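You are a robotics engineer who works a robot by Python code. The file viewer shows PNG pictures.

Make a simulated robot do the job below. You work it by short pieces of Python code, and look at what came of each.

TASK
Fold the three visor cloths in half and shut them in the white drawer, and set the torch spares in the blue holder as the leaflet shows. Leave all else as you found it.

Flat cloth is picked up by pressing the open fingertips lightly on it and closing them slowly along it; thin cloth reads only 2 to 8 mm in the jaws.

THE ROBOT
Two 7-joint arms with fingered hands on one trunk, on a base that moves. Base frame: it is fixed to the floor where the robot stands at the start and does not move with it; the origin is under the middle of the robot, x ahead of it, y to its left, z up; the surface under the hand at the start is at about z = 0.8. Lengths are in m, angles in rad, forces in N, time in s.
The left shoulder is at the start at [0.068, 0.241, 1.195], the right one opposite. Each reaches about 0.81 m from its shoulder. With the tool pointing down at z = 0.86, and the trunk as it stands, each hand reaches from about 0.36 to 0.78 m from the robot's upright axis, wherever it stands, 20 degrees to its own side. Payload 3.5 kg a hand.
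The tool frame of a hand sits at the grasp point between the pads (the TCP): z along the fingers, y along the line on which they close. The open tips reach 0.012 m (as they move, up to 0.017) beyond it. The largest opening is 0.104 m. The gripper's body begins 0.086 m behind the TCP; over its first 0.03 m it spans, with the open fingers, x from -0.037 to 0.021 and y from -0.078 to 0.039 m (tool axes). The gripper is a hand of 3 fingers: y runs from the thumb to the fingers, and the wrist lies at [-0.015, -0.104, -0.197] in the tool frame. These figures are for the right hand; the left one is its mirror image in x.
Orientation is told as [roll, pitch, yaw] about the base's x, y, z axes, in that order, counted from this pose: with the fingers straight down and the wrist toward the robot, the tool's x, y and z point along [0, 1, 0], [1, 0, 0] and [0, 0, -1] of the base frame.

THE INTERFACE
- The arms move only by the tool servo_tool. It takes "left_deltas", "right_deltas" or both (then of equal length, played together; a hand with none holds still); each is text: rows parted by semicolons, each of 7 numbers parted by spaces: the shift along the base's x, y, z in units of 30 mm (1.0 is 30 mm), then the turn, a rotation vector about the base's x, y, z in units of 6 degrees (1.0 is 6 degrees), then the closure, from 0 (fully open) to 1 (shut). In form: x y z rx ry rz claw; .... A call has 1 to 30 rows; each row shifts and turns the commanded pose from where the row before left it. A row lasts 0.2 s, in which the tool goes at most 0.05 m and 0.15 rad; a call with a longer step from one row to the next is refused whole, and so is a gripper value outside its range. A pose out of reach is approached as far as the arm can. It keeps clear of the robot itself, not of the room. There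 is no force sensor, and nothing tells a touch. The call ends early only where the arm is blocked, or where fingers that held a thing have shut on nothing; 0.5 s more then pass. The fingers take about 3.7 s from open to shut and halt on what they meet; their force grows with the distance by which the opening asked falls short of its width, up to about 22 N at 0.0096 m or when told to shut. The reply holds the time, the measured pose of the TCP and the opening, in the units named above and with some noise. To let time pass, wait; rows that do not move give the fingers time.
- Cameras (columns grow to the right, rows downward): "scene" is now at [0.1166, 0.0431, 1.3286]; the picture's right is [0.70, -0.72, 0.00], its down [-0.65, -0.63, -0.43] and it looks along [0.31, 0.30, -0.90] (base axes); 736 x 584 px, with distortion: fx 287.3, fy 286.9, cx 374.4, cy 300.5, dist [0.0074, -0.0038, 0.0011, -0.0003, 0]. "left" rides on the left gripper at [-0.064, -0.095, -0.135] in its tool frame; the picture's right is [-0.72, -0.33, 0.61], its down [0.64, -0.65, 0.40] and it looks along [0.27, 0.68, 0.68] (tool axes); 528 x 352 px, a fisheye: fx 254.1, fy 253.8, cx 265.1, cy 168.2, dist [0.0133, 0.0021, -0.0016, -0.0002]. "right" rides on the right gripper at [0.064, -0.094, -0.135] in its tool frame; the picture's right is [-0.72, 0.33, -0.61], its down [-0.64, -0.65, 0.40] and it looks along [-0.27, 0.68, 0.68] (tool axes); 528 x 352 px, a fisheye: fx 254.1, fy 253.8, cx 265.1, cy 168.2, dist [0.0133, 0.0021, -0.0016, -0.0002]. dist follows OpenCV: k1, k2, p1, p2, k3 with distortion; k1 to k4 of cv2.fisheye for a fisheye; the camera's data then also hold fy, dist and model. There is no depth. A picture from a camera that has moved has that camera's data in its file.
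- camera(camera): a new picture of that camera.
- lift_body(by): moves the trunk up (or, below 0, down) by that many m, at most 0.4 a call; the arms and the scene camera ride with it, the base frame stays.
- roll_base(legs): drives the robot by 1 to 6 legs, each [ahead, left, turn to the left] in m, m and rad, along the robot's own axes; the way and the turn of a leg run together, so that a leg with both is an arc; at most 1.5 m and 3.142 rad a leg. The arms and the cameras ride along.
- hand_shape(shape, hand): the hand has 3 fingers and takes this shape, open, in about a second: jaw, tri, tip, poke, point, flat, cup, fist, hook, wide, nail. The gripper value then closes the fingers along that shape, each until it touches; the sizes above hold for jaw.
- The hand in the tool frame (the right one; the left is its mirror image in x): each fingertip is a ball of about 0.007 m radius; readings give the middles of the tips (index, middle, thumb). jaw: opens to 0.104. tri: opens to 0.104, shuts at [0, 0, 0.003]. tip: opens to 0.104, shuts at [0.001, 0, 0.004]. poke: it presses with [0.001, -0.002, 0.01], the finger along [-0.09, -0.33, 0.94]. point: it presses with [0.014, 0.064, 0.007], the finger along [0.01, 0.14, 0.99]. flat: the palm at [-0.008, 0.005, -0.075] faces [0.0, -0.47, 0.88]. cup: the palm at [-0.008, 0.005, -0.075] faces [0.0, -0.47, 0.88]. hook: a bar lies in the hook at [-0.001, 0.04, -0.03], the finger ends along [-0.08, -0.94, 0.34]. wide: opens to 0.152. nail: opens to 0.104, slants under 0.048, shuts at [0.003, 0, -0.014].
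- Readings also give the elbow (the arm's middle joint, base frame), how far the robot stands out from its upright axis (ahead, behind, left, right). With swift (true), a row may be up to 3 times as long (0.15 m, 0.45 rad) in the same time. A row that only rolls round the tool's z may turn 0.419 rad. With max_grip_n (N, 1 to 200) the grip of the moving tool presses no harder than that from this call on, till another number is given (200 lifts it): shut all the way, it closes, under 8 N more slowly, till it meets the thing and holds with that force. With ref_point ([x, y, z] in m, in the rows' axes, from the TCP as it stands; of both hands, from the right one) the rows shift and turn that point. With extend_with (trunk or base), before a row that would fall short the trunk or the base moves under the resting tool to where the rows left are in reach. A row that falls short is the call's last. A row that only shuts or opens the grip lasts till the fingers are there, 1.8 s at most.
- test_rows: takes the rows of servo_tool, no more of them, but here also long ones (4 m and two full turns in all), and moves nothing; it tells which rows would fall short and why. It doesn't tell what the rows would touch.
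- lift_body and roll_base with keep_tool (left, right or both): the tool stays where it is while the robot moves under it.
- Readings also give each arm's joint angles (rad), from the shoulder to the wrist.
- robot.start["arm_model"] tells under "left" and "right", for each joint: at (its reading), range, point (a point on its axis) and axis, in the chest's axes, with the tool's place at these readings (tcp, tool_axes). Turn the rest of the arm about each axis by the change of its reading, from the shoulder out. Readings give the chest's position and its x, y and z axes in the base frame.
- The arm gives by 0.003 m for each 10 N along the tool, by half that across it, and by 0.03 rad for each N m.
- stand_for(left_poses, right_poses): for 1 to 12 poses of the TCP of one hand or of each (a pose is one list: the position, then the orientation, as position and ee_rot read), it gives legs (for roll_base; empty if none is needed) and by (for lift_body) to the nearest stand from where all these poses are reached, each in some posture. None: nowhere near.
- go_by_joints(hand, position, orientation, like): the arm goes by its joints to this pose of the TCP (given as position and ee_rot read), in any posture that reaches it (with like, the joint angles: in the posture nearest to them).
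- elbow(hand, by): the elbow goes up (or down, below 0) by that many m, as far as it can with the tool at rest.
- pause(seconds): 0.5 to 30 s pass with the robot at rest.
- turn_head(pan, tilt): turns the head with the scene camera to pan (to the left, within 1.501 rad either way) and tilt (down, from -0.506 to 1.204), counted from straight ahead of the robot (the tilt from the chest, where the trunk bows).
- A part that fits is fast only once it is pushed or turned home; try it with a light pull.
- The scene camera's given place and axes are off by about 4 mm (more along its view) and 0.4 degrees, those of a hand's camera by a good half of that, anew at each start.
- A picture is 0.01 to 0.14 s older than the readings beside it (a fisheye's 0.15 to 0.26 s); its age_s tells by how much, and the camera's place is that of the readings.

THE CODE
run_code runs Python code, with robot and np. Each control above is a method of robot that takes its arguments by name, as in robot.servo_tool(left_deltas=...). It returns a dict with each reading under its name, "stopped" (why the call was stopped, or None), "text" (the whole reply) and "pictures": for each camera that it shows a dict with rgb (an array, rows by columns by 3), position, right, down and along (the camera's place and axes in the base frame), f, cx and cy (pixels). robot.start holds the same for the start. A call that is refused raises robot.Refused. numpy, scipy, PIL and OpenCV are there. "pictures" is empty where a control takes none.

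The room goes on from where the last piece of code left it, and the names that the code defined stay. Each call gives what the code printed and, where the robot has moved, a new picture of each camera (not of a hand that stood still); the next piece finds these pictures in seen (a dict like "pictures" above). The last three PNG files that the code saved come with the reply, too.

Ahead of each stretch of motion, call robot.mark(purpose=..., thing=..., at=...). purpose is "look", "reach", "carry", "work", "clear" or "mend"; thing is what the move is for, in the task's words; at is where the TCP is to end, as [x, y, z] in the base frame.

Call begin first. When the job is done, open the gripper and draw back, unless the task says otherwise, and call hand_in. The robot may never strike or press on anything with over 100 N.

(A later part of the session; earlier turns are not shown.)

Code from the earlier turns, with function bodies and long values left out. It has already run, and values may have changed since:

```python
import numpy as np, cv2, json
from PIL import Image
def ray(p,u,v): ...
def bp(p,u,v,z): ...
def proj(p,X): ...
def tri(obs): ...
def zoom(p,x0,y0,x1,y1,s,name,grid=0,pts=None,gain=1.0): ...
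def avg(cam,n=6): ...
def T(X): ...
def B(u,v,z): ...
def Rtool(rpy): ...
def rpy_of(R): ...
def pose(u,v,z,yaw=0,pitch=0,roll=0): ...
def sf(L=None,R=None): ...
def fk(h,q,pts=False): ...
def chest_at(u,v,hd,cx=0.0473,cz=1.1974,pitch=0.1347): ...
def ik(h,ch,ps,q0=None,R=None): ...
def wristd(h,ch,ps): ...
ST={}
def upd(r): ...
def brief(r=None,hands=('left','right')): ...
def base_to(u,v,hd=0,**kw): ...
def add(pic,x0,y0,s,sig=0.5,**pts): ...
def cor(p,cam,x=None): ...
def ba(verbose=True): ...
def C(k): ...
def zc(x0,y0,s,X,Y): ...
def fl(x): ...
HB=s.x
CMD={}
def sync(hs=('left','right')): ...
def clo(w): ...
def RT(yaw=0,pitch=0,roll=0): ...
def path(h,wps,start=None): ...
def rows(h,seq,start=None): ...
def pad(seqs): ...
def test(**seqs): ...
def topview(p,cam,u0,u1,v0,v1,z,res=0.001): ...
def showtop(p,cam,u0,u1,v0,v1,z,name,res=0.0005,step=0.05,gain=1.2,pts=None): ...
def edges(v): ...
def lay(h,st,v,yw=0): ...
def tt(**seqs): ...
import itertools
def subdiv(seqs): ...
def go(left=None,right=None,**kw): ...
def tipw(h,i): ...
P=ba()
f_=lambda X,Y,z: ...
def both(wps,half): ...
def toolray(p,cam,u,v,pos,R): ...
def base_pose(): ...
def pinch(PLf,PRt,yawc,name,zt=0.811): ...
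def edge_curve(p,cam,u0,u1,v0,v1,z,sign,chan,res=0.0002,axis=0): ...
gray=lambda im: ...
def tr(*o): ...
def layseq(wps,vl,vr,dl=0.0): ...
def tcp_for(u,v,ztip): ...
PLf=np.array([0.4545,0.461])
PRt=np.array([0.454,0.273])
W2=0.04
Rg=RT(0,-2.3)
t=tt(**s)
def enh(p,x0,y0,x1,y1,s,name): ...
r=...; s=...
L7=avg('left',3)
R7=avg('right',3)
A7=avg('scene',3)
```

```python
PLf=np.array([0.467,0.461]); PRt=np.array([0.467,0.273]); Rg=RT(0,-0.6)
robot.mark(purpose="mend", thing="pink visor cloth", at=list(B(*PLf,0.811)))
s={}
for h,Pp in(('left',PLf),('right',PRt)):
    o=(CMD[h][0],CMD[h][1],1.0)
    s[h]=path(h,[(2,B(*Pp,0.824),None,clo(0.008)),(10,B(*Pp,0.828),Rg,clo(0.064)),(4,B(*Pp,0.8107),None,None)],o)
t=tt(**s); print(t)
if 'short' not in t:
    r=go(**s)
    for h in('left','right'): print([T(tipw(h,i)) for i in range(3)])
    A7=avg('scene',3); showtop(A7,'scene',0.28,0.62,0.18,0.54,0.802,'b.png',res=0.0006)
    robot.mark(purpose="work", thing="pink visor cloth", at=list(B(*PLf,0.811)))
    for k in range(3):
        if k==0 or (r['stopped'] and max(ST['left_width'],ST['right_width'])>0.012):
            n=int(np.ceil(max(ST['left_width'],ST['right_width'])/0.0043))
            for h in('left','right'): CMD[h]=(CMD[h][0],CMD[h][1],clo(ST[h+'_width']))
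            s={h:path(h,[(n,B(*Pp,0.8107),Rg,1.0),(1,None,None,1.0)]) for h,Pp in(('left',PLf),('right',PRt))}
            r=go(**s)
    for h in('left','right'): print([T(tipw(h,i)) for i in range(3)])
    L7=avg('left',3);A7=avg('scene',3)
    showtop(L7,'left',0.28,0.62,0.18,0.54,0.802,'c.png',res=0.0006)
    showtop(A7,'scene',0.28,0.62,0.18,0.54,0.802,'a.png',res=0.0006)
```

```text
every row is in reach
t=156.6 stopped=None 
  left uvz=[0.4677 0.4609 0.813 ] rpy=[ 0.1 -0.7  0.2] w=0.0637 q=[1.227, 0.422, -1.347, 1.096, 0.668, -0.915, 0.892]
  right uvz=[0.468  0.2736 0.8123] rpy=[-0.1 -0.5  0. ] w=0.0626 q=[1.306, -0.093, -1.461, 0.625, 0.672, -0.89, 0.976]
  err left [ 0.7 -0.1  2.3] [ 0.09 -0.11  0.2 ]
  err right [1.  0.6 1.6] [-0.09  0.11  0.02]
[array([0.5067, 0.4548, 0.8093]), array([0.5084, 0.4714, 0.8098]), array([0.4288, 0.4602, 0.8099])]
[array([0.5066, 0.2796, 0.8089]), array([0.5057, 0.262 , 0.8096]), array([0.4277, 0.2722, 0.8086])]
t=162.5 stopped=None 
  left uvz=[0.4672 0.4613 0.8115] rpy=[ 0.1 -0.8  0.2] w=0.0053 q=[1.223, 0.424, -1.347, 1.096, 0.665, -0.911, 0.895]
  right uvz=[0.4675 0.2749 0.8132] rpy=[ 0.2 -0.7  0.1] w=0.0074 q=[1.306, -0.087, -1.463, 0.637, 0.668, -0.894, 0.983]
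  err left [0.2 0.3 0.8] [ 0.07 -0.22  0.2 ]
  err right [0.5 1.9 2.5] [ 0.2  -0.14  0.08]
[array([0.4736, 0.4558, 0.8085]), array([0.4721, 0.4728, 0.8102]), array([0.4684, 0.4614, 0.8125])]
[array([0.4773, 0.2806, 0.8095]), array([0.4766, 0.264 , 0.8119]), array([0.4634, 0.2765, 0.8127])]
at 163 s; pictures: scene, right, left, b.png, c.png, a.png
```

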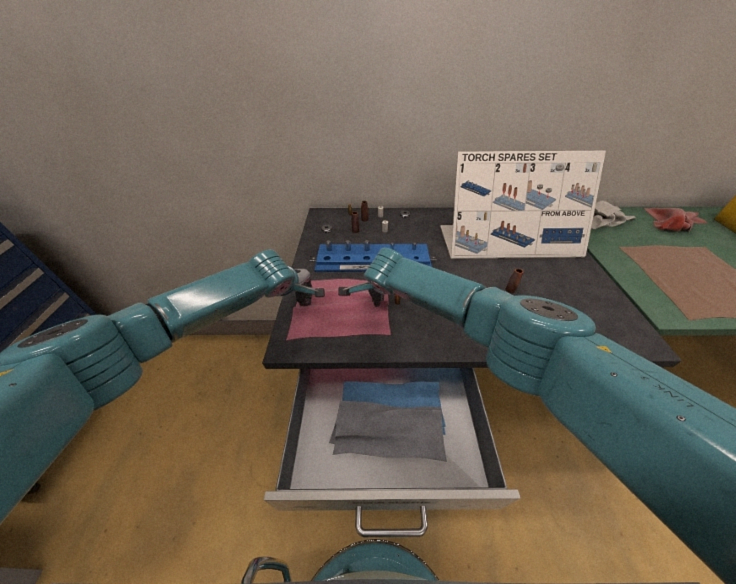

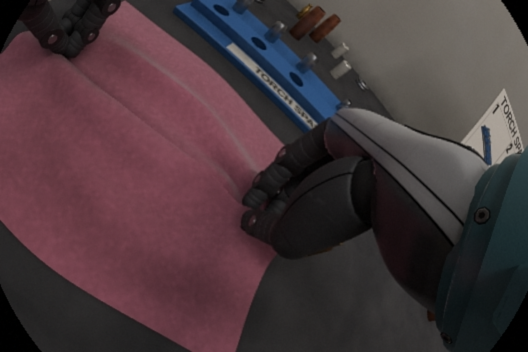

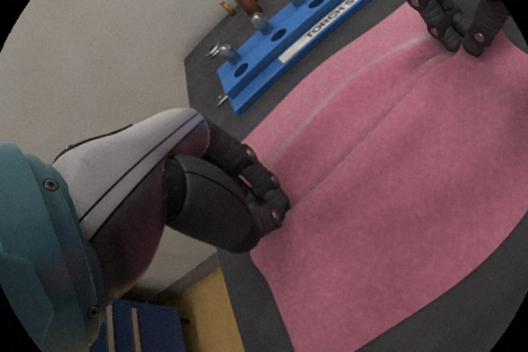

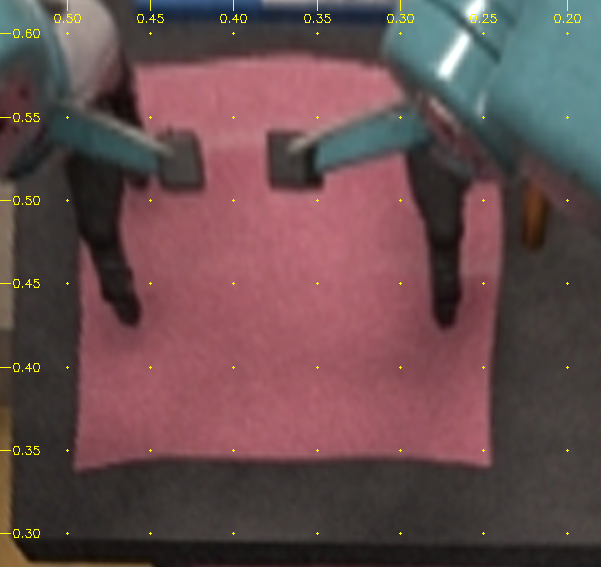

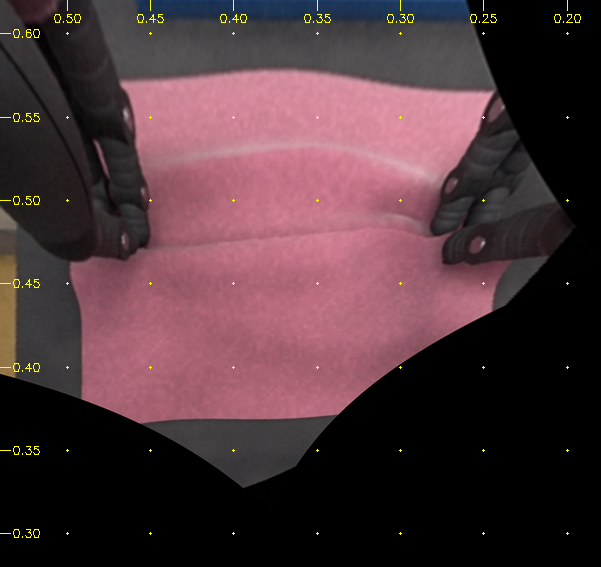

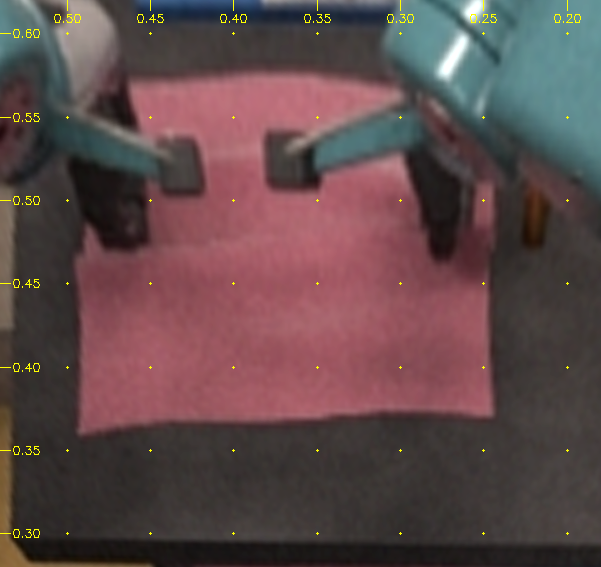

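```python
robot.mark(purpose="work", thing="pink visor cloth", at=list(B(0.45,0.461,0.945)))
s={h:path(h,[(3,B(Pp[0]-0.001,Pp[1],0.83),None,None),(8,B(Pp[0]-0.02,Pp[1],0.948),RT(0,0),None)]) for h,Pp in(('left',PLf),('right',PRt))}
r=go(**s); print(r['left_fingertips'],r['right_fingertips'])
```

```text
STOPPED t: 164.0
left_position: [0.5547, 0.3474, 0.8515]
left_ee_rot: [0.002, -0.012, -0.22]
left_width: 0.0
left_shape: jaw
left_fingertips: [[-0.0054, 0.0062, 0.0043], [0.0118, 0.0031, 0.003], [0.0004, -0.0031, 0.0017]]
left_joint angles: [1.269, 0.476, -1.318, 1.223, 0.691, -1.019, 0.897]
left_elbow: [0.271, 0.595, 1.083]
right_position: [0.5131, 0.1639, 0.8512]
right_ee_rot: [0.0, -0.011, -0.223]
right_width: 0.0064
right_shape: jaw
right_fingertips: [[0.0038, 0.0094, 0.0042], [-0.0108, 0.0076, 0.0021], [0.0004, -0.004, 0.0013]]
right_joint angles: [1.353, -0.005, -1.435, 0.836, 0.667, -1.026, 1.019]
right_elbow: [0.165, 0.039, 1.095]
left joints allow a turn about the tool's z of: [1.047, -1.222]
right joints allow a turn about the tool's z of: [0.524, -0.698]
trunk travel left (down, up): [-0.292, 0.462]
robot x, y, heading: [-0.1287, 0.3276, -0.238]
stands out: [0.71, 0.24, 0.43, 0.29]
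chest position: [-0.0814, 0.3155, 1.1981]
chest axes: [[0.9632, -0.2331, -0.1339], [0.2352, 0.9719, 0.0], [0.1301, -0.0315, 0.991]]
head pan, tilt: [0.002, 0.799]
stopped in row 5 (left hand): the held thing left the tool; the commanded pose is now the measured one
t=164.0 stopped=stopped in row 5 (left hand): the held thing left the tool; the commanded pose is now the measured one 
  left uvz=[0.4639 0.4617 0.8515] rpy=[ 0.1 -0.7  0.2] w=0.0000 q=[1.269, 0.476, -1.318, 1.223, 0.691, -1.019, 0.897]
  right uvz=[0.464  0.2735 0.8512] rpy=[ 0.  -0.6  0. ] w=0.0064 q=[1.353, -0.005, -1.435, 0.836, 0.667, -1.026, 1.019]
  err left [0. 0. 0.] [0. 0. 0.]
  err right [0. 0. 0.] [0. 0. 0.]
[[-0.0054, 0.0062, 0.0043], [0.0118, 0.0031, 0.003], [0.0004, -0.0031, 0.0017]] [[0.0038, 0.0094, 0.0042], [-0.0108, 0.0076, 0.0021], [0.0004, -0.004, 0.0013]]
at 164 s; pictures: scene, right, left
```

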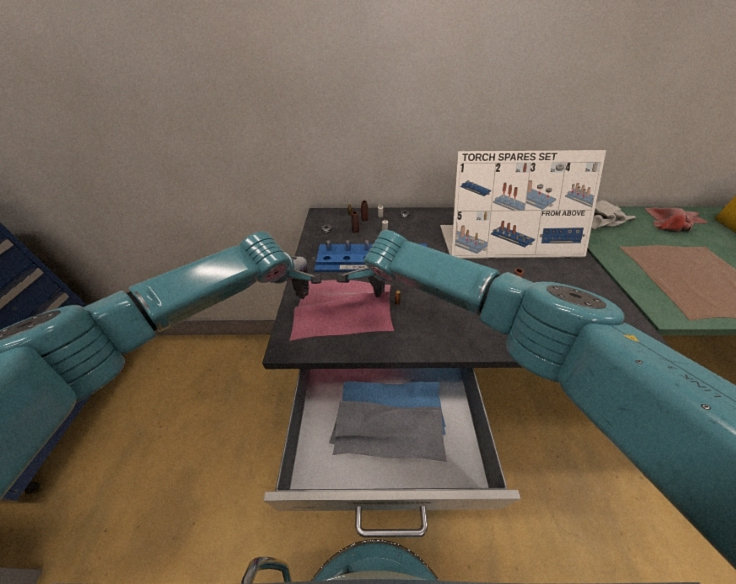

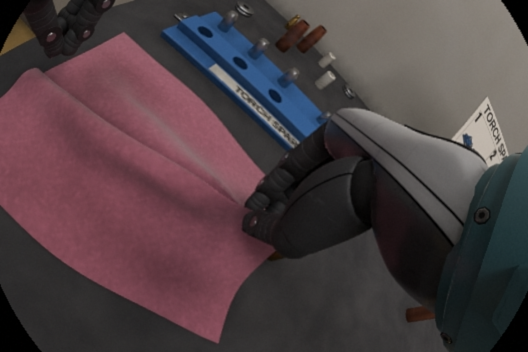

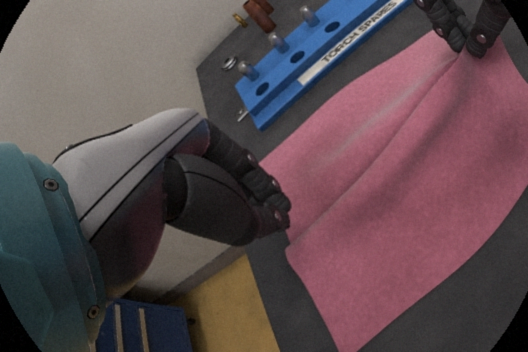

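```python
L7=avg('left',4);A7=avg('scene',4);R7=avg('right',4)
showtop(L7,'left',0.28,0.62,0.18,0.54,0.802,'c.png',res=0.0005)
showtop(R7,'right',0.28,0.62,0.18,0.54,0.802,'b.png',res=0.0005,gain=1.5)
showtop(A7,'scene',0.28,0.62,0.18,0.54,0.802,'a.png',res=0.0005)
print(T(tri([(cor(R7,'right'),31,68),(cor(L7,'left'),285,249)])[0]))
```

```text
[0.4538 0.4806 0.8191]
at 165 s; pictures: c.png, b.png, a.png
```

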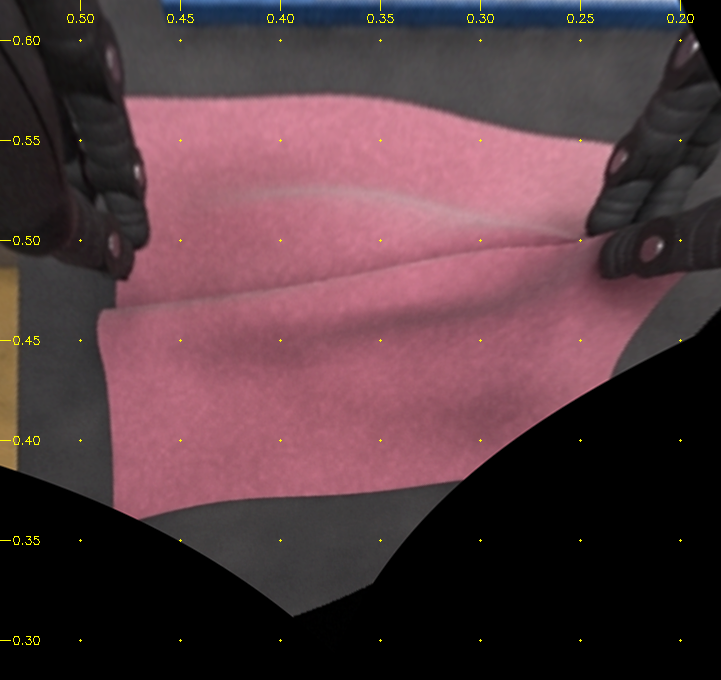

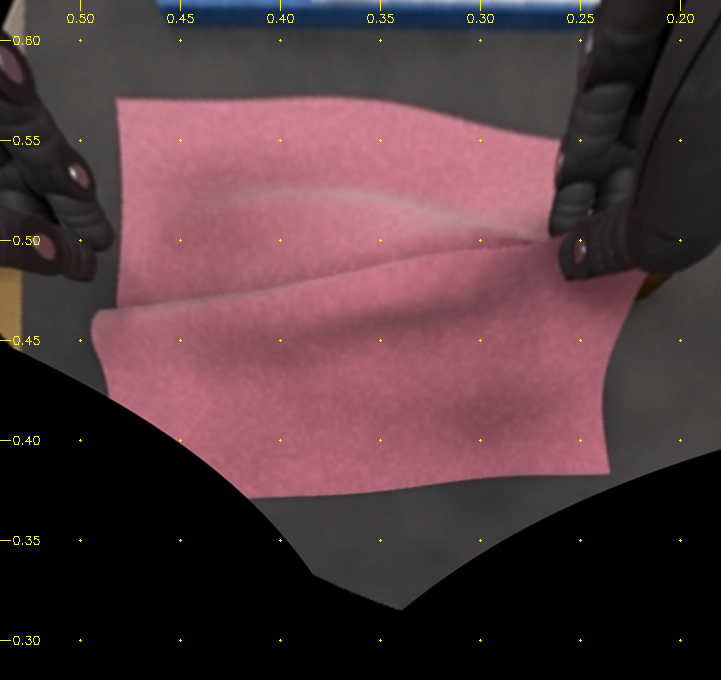

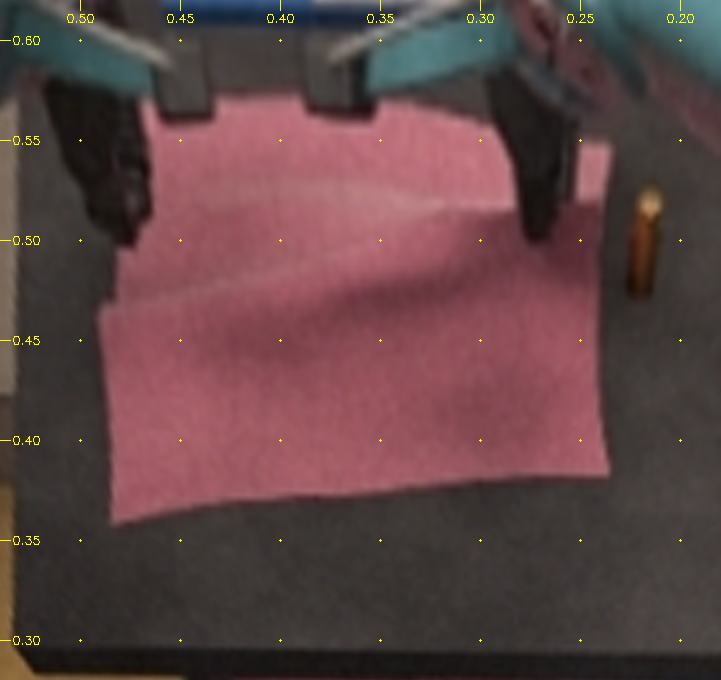

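```python
robot.mark(purpose="mend", thing="pink visor cloth", at=list(B(0.454,0.452,0.811)))
CMD['right']=(CMD['right'][0],CMD['right'][1],1.0)
o=(CMD['left'][0],CMD['left'][1],1.0)
Rq=RT(0,0.8)
sL=path('left',[(7,B(0.466,0.454,0.838),Rq,clo(0.047)),(4,B(0.466,0.453,0.8108),None,None)],o)
r=go(left=sL); print([T(tipw('left',i)) for i in range(3)])
for k in range(3):
    if k==0 or (r['stopped'] and ST['left_width']>0.012):
        n=int(np.ceil(ST['left_width']/0.0043)); CMD['left']=(CMD['left'][0],CMD['left'][1],clo(ST['left_width']))
        r=go(left=path('left',[(n,B(0.454,0.453,0.8108),Rq,1.0),(1,None,None,1.0)]))
print([T(tipw('left',i)) for i in range(3)],ST['left_fingertips'])
R7=avg('right',3);A7=avg('scene',3)
showtop(R7,'right',0.28,0.62,0.18,0.54,0.802,'b.png',res=0.0005,gain=1.5)
showtop(A7,'scene',0.28,0.62,0.18,0.54,0.802,'a.png',res=0.0005)
```

```text
t=167.3 stopped=None 
  left uvz=[0.4664 0.4532 0.8129] rpy=[0.1 0.7 0.2] w=0.0469 q=[1.223, 0.394, -1.321, 1.073, 0.681, -0.944, 0.866]
  err left [0.4 0.2 2.1] [ 0.09 -0.13  0.19]
[array([0.4964, 0.4483, 0.809 ]), array([0.4967, 0.4643, 0.8093]), array([0.4353, 0.4529, 0.8106])]
t=170.4 stopped=None 
  left uvz=[0.455  0.4526 0.8132] rpy=[0.1 0.7 0.1] w=0.0090 q=[1.208, 0.431, -1.321, 1.157, 0.654, -0.974, 0.906]
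  err left [ 1.  -0.4  2.4] [ 0.09 -0.13  0.08]
[array([0.4647, 0.4466, 0.8101]), array([0.4647, 0.4632, 0.8115]), array([0.4511, 0.4514, 0.8136])] [[-0.006, 0.0097, 0.003], [0.0106, 0.0097, 0.0016], [-0.0012, -0.004, -0.0004]]
at 171 s; pictures: scene, left, b.png, a.png
```

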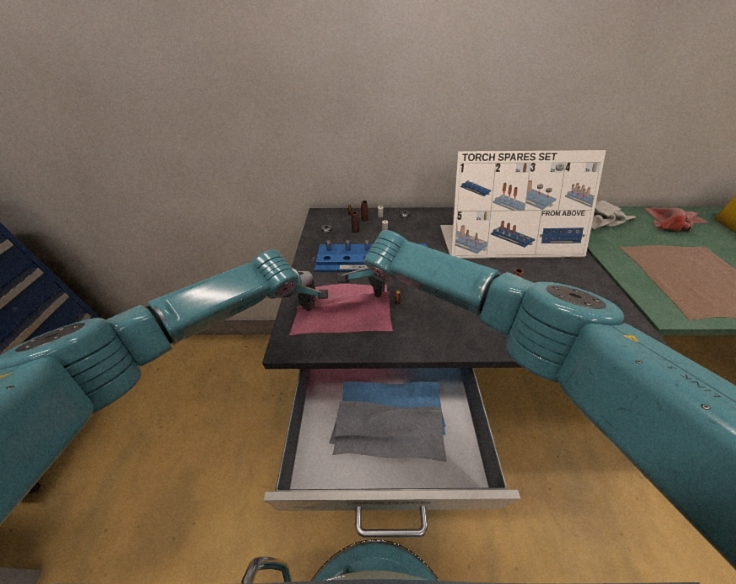

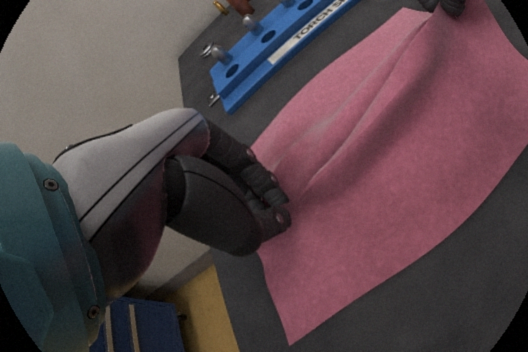

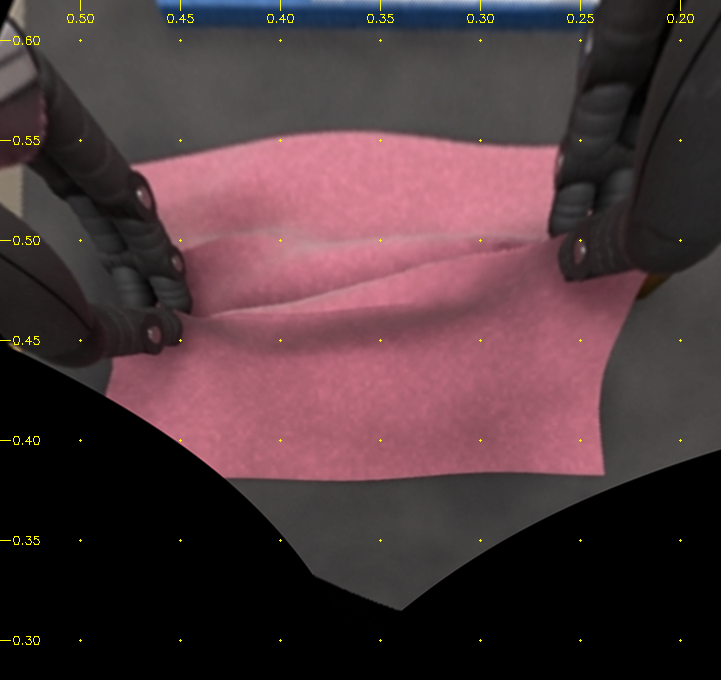

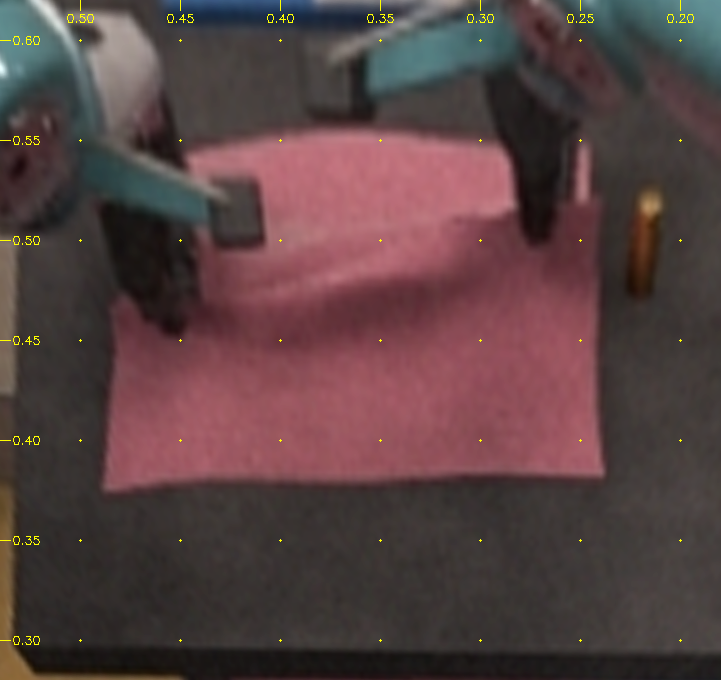

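```python
robot.mark(purpose="work", thing="pink visor cloth", at=list(B(0.44,0.456,0.945)))
sL=path('left',[(4,B(0.455,0.454,0.842),RT(0,0),None),(7,B(0.44,0.457,0.945),RT(0,0),None)])
sR=path('right',[(4,B(0.461,0.2735,0.858),RT(0,0),None),(7,B(0.44,0.275,0.945),RT(0,0),None)])
r=go(left=sL,right=sR); print(r['left_fingertips'],r['right_fingertips'])
A7=avg('scene',2); zoom(A7,270,240,420,340,7,'a.png',gain=1.6,grid=20)
```

```text
t=173.2 stopped=None 
  left uvz=[0.4399 0.4572 0.9453] rpy=[0.1 0.1 0.1] w=0.0035 q=[1.386, 0.564, -1.248, 1.473, 0.787, -1.272, 0.911]
  right uvz=[0.4395 0.2745 0.945 ] rpy=[ 0.  -0.1  0. ] w=0.0064 q=[1.468, 0.112, -1.36, 1.169, 0.724, -1.304, 1.063]
  err left [-0.1  0.2  0.3] [0.14 0.09 0.08]
  err right [-0.5 -0.5 -0. ] [-0.03 -0.11  0.02]
[[-0.0079, 0.0082, 0.0042], [0.0107, 0.0066, 0.0025], [-0.0023, -0.0034, 0.0002]] [[0.0038, 0.0094, 0.0042], [-0.0108, 0.0076, 0.0021], [0.0004, -0.004, 0.0013]]
at 174 s; pictures: scene, right, left, a.png
```

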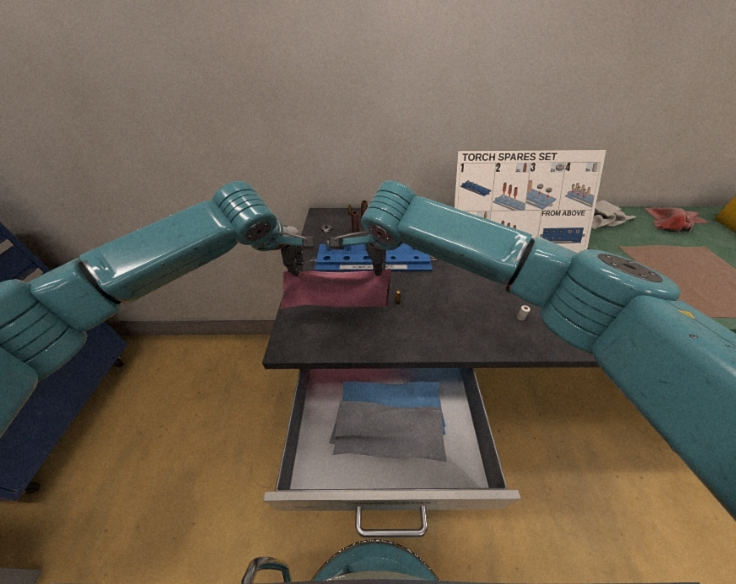

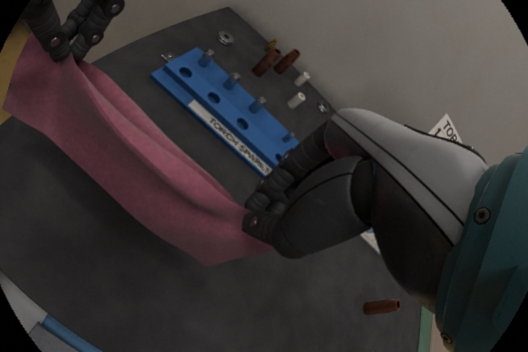

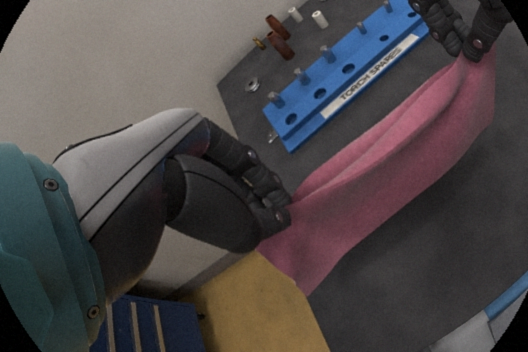

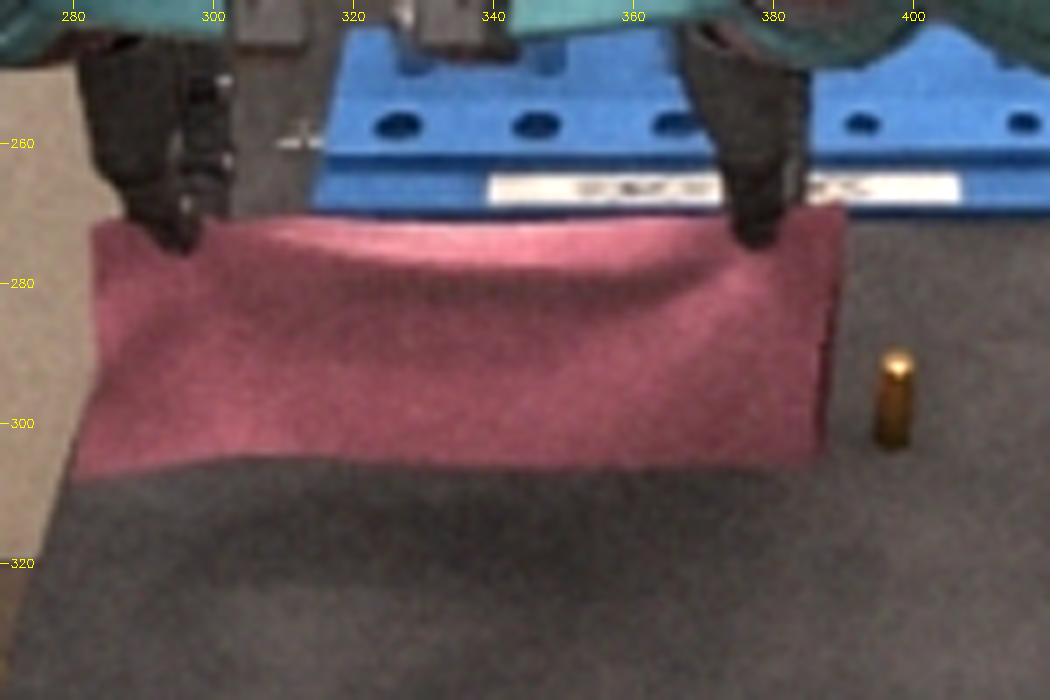

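```python
robot.mark(purpose="carry", thing="pink visor cloth", at=list(B(0.218,0.345,0.703)))
half=0.0915; vc=0.254
w1=[(4,0.35,0.35,0.948,0,0,None),(6,0.20,0.275,0.91,-0.75,10,None),(4,0.11,vc,0.835,-0.75,20,None),(3,0.085,vc,0.80,-0.75,23,None),(2,0.10,vc,0.773,-0.75,23,None),(2,0.128,vc,0.757,-0.75,22,None),(3,0.175,vc,0.73,-0.75,17,None),(5,0.22,vc,0.703,-0.75,12,None)]
s=both(w1,half); t=tt(**{h:x[1::2] for h,x in s.items()}); print(t,len(s['left']))
if 'short' not in t:
    r=go(**s)
    R7=avg('right',2);L7=avg('left',2)
    showtop(R7,'right',0.05,0.33,0.08,0.42,0.676,'b.png',res=0.0004,gain=1.9)
    showtop(L7,'left',0.05,0.33,0.08,0.42,0.676,'c.png',res=0.0004,gain=1.5)
```

```text
every row is in reach 29
t=180.6 stopped=None 
  left uvz=[0.2208 0.345  0.7036] rpy=[ 0.1 12.  -0.6] w=0.0035 q=[0.951, 0.401, -1.588, 1.665, 0.393, -1.283, 1.471]
  right uvz=[0.219  0.1624 0.7032] rpy=[ 0.1 12.2 -0.6] w=0.0064 q=[0.969, 0.585, -1.607, 1.759, 0.412, -1.189, 1.442]
  err left [-0.4 -0.5  0.6] [0.12 0.01 0.12]
  err right [ 0.1 -0.1  0.2] [0.16 0.17 0.12]
at 181 s; pictures: scene, right, left, b.png, c.png
```

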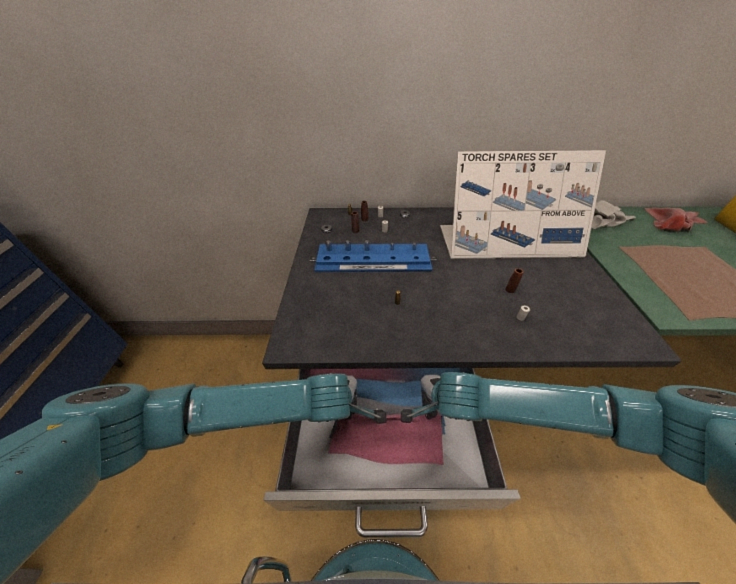

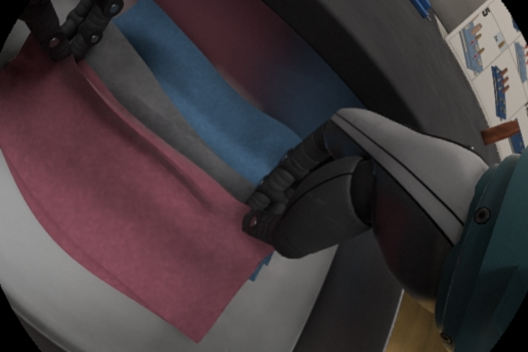

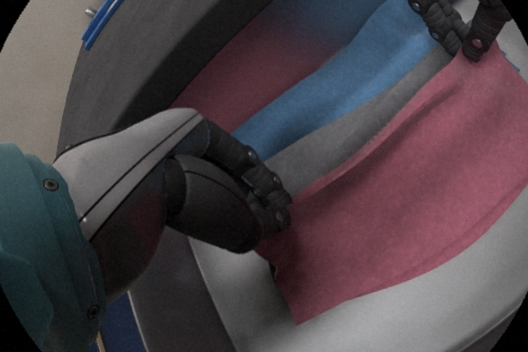

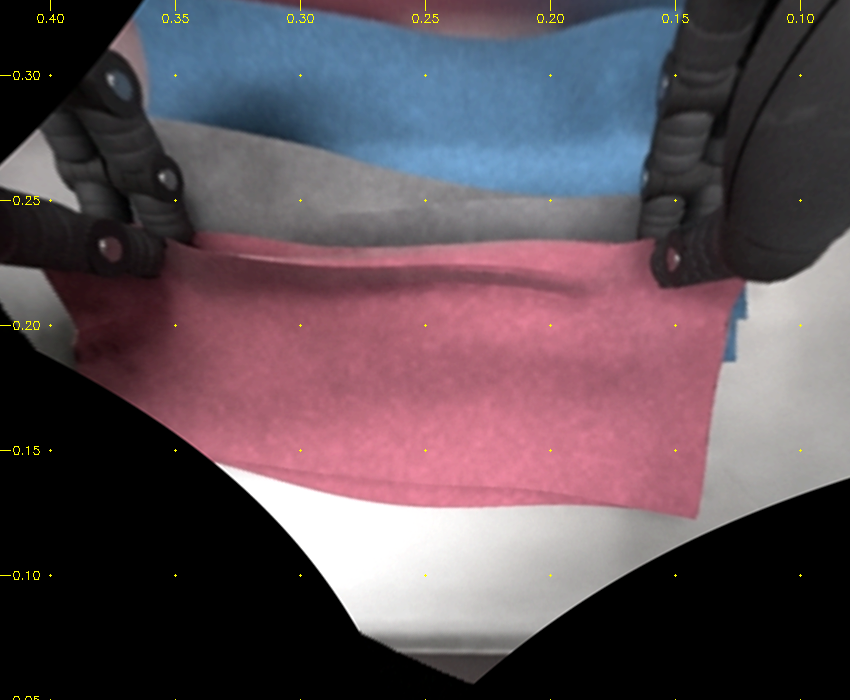

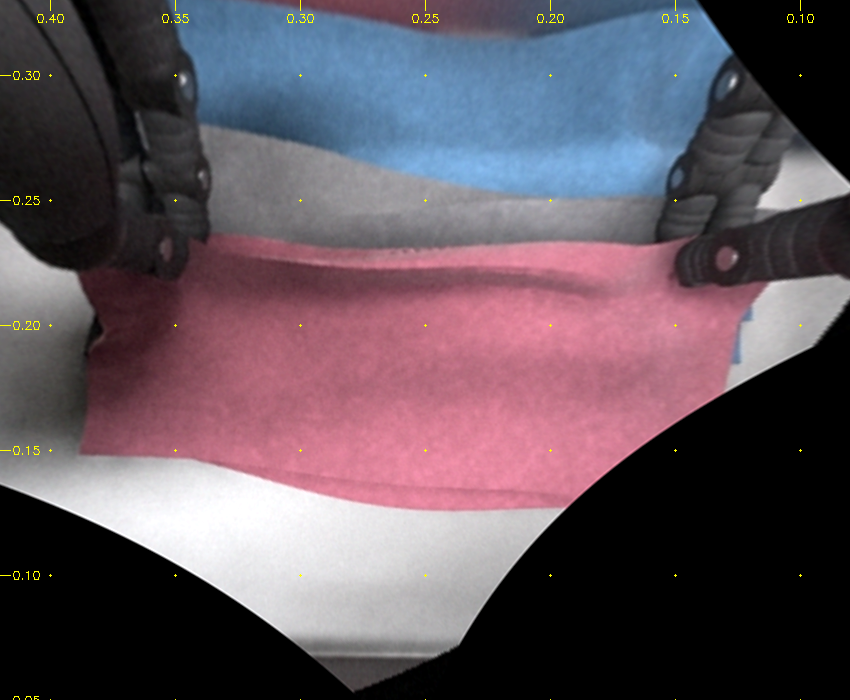

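```python
robot.mark(purpose="clear", thing="pink visor cloth", at=list(B(0.21,0.36,0.80)))
s=both([(5,0.229,vc,0.706,-0.75,10,clo(0.034)),(4,0.225,vc,0.745,-0.75,4,clo(0.04)),(4,0.205,vc,0.80,-0.75,0,None)],half); r=go(**s)
R7=avg('right',4);L7=avg('left',4);A7=avg('scene',4)
showtop(R7,'right',0.05,0.33,0.08,0.42,0.682,'b.png',res=0.0004,gain=1.9)
showtop(L7,'left',0.05,0.33,0.08,0.42,0.682,'c.png',res=0.0004,gain=1.5)
```

```text
t=183.6 stopped=None 
  left uvz=[0.2062 0.3454 0.8003] rpy=[ 0.2  0.1 -0.5] w=0.0398 q=[1.009, 0.478, -1.585, 2.07, 0.225, -1.595, 1.588]
  right uvz=[0.2042 0.1619 0.7997] rpy=[ 0.1 -0.2 -0.7] w=0.0393 q=[1.025, 0.698, -1.606, 2.175, 0.22, -1.471, 1.576]
  err left [ 0.  -0.1  0.3] [0.25 0.06 0.26]
  err right [ 0.4 -0.6 -0.3] [ 0.06 -0.25  0.03]
at 184 s; pictures: scene, right, left, b.png, c.png
```

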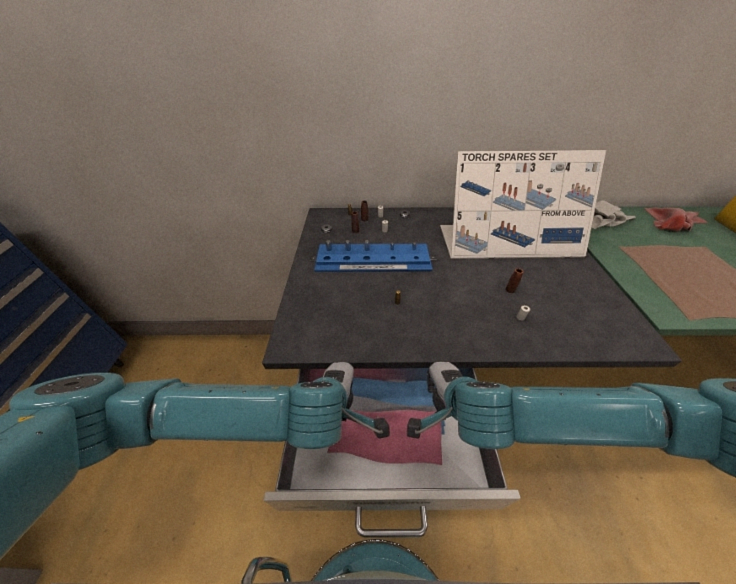

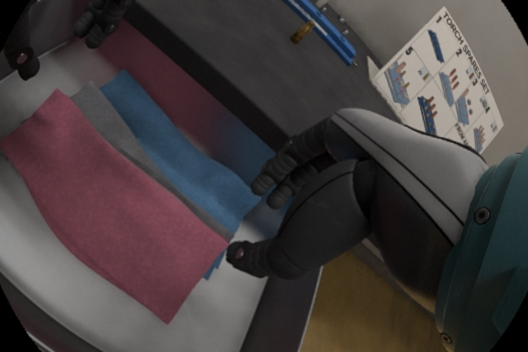

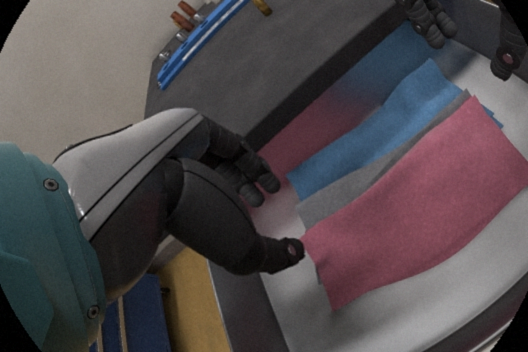

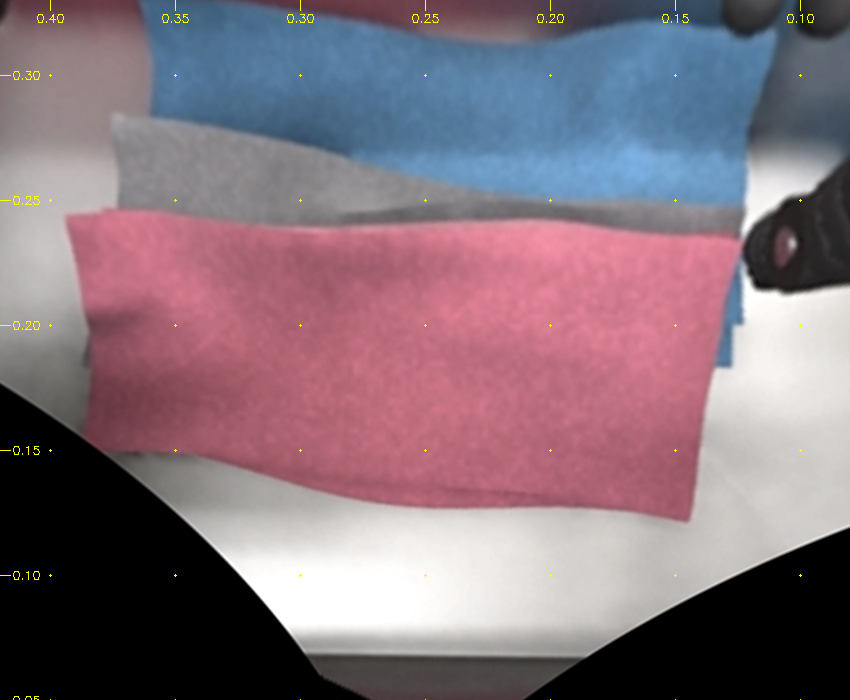

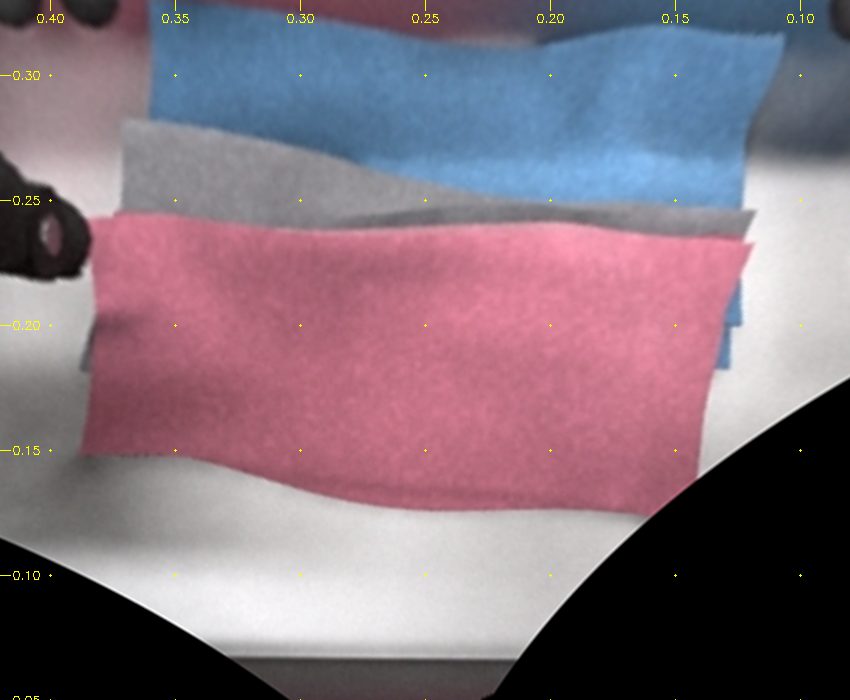

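```python
res={}
for vv,yw,p1,p2 in itertools.product((0.07,0.10),(12,22),(-26,),(-20,-28)):
    wp=[(4,B(0.14,0.07,0.835),RT(yw*0.7,-12),clo(0.025)),(5,B(0.015,0.025,0.80),RT(yw,p1),clo(0.008)),(4,B(0.012,vv-0.01,0.735),RT(yw,p2),clo(0.004))]
    a=path('right',wp); b=path('right',[(3,B(0.04,vv,0.73),RT(yw*0.9,p2-3),None),(9,B(0.283,vv+0.02,0.73),RT(5,-42),None)],a[-1])
    t=tt(right=a+b); print(vv,yw,p1,p2,t[:140]); res[(vv,yw,p1,p2)]=t
```

```text
0.07 12 -26 -20 right hand would fall short: row 4, 5, 6, 7 (row 4: joint 4 at its end (1 is at the shoulder); short by 0.006 m and 0.017 rad; another postu
0.07 12 -26 -28 right hand would fall short: row 4, 5, 6, 7 (row 4: joint 4 at its end (1 is at the shoulder); short by 0.006 m and 0.017 rad; another postu
0.07 22 -26 -20 right hand would fall short: row 5 (row 5: joint 4 at its end (1 is at the shoulder); short by 0.01 m and 0.017 rad; another posture of the 
0.07 22 -26 -28 right hand would fall short: row 5 (row 5: joint 4 at its end (1 is at the shoulder); short by 0.01 m and 0.017 rad; another posture of the 
0.1 12 -26 -20 right hand would fall short: row 4, 5, 6, 7 (row 4: joint 4 at its end (1 is at the shoulder); short by 0.006 m and 0.017 rad; another postu
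0.1 12 -26 -28 right hand would fall short: row 4, 5, 6, 7 (row 4: joint 4 at its end (1 is at the shoulder); short by 0.006 m and 0.017 rad; another postu
0.1 22 -26 -20 right hand would fall short: row 5 (row 5: joint 4 at its end (1 is at the shoulder); short by 0.01 m and 0.017 rad; another posture of the 
0.1 22 -26 -28 right hand would fall short: row 5 (row 5: joint 4 at its end (1 is at the shoulder); short by 0.01 m and 0.017 rad; another posture of the
at 184 s; pictures: scene
```

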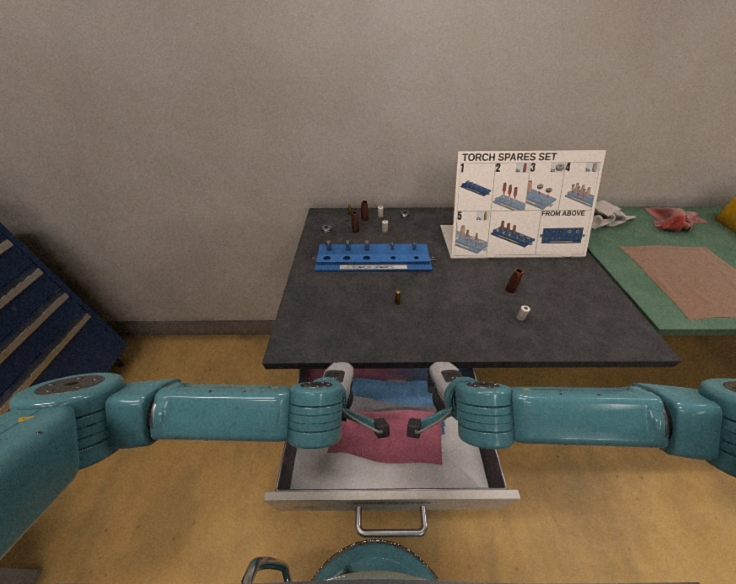

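```python
good=None
for z1,p0_,yw,u2 in itertools.product((0.812,),(-20,-26),(22,30),(0.012,)):
    wp=[(5,B(0.14,0.06,z1),RT(yw*0.7,p0_),clo(0.025)),(5,B(u2,0.02,0.797),RT(yw,-30),clo(0.008)),(4,B(0.010,0.085,0.735),RT(20,-26),clo(0.004))]
    a=path('right',wp); b=path('right',[(3,B(0.04,0.095,0.73),RT(18,-30),None),(11,B(0.272,0.11,0.73),RT(5,-42),None)],a[-1])
    t=tt(right=a+b); print(z1,p0_,yw,t[:140])
    if 'every' in t and good is None: good=(a,b)
if good:
    a,b=good
    sL=path('left',[(6,B(0.21,0.40,0.885),RT(-3,-3),None),(8,B(0.25,0.52,0.95),RT(-5,-5),None)])
    t=tt(left=sL,right=a); print(t)
    if 'every' in t:
        robot.mark(purpose="reach", thing="white drawer", at=list(a[-1][0]))
        r=go(left=sL,right=a)
        if not r['stopped']:
            robot.mark(purpose="work", thing="white drawer", at=list(B(0.286,0.11,0.73)))
            r=go(right=b); print([T(tipw('right',i)) for i in range(3)])
```

```text
0.812 -20 22 every row is in reach
0.812 -20 30 every row is in reach
0.812 -26 22 every row is in reach
0.812 -26 30 every row is in reach
every row is in reach
t=186.9 stopped=None 
  left uvz=[0.2501 0.5199 0.95  ] rpy=[-0.1 -4.8 -5.1] w=0.0398 q=[1.271, 1.183, -1.335, 2.4, 0.661, -1.279, 1.225]
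  right uvz=[0.0095 0.0855 0.7344] rpy=[ -0.2 -25.8  20.2] w=0.0062 q=[0.407, 1.091, -1.969, 2.128, -1.312, -1.227, 2.021]
  err left [ 0.1 -0.1  0. ] [-0.05  0.21 -0.09]
  err right [-0.5  0.5 -0.6] [-0.18  0.2   0.12]
t=190.1 stopped=None 
  right uvz=[0.2723 0.1104 0.7302] rpy=[  0.1 -42.2   4.8] w=0.0041 q=[0.667, 0.709, -1.662, 1.641, -1.04, -1.159, 2.138]
  err right [0.3 0.4 0.2] [ 0.05 -0.24 -0.14]
[array([0.282 , 0.1175, 0.7334]), array([0.2846, 0.1005, 0.7342]), array([0.2669, 0.11  , 0.7213])]
at 190 s; pictures: scene, right, left
```

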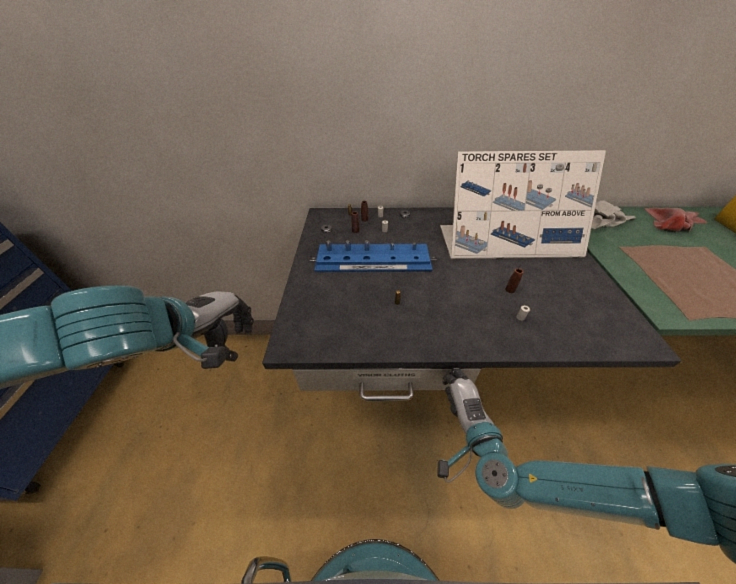

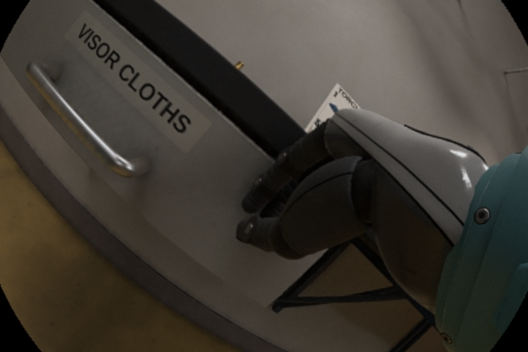

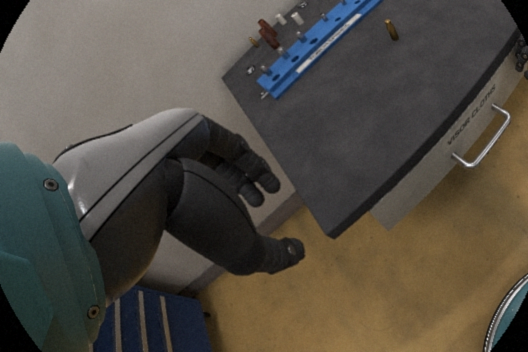

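```python
r=go(right=path('right',[(3,B(0.281,0.11,0.73),None,None)]))
A11=avg('scene',8); L11=avg('left',4)
c=cor(A11,'scene'); pts=proj(c,[B(HB[0]+0.013*(v-0.257),v,HB[1]) for v in np.arange(0.21,0.31,0.02)]+[P['dBL'],P['dBR']])
zoom(A11,280,350,500,420,6,'a.png',pts=pts,gain=1.4)
c=cor(L11,'left'); pts=proj(c,[B(HB[0]+0.013*(v-0.257),v,HB[1]) for v in np.arange(0.21,0.31,0.02)]+[P['dBL'],P['dBR']])
zoom(L11,350,70,528,250,5,'b.png',pts=pts,gain=1.2)
```

```text
t=191.3 stopped=None 
  right uvz=[0.2775 0.1104 0.7307] rpy=[  0.1 -42.4   4.9] w=0.0037 q=[0.672, 0.702, -1.655, 1.625, -1.037, -1.145, 2.14]
  err right [-3.5  0.4  0.7] [ 0.03 -0.41 -0.03]
at 191 s; pictures: scene, right, a.png, b.png
```

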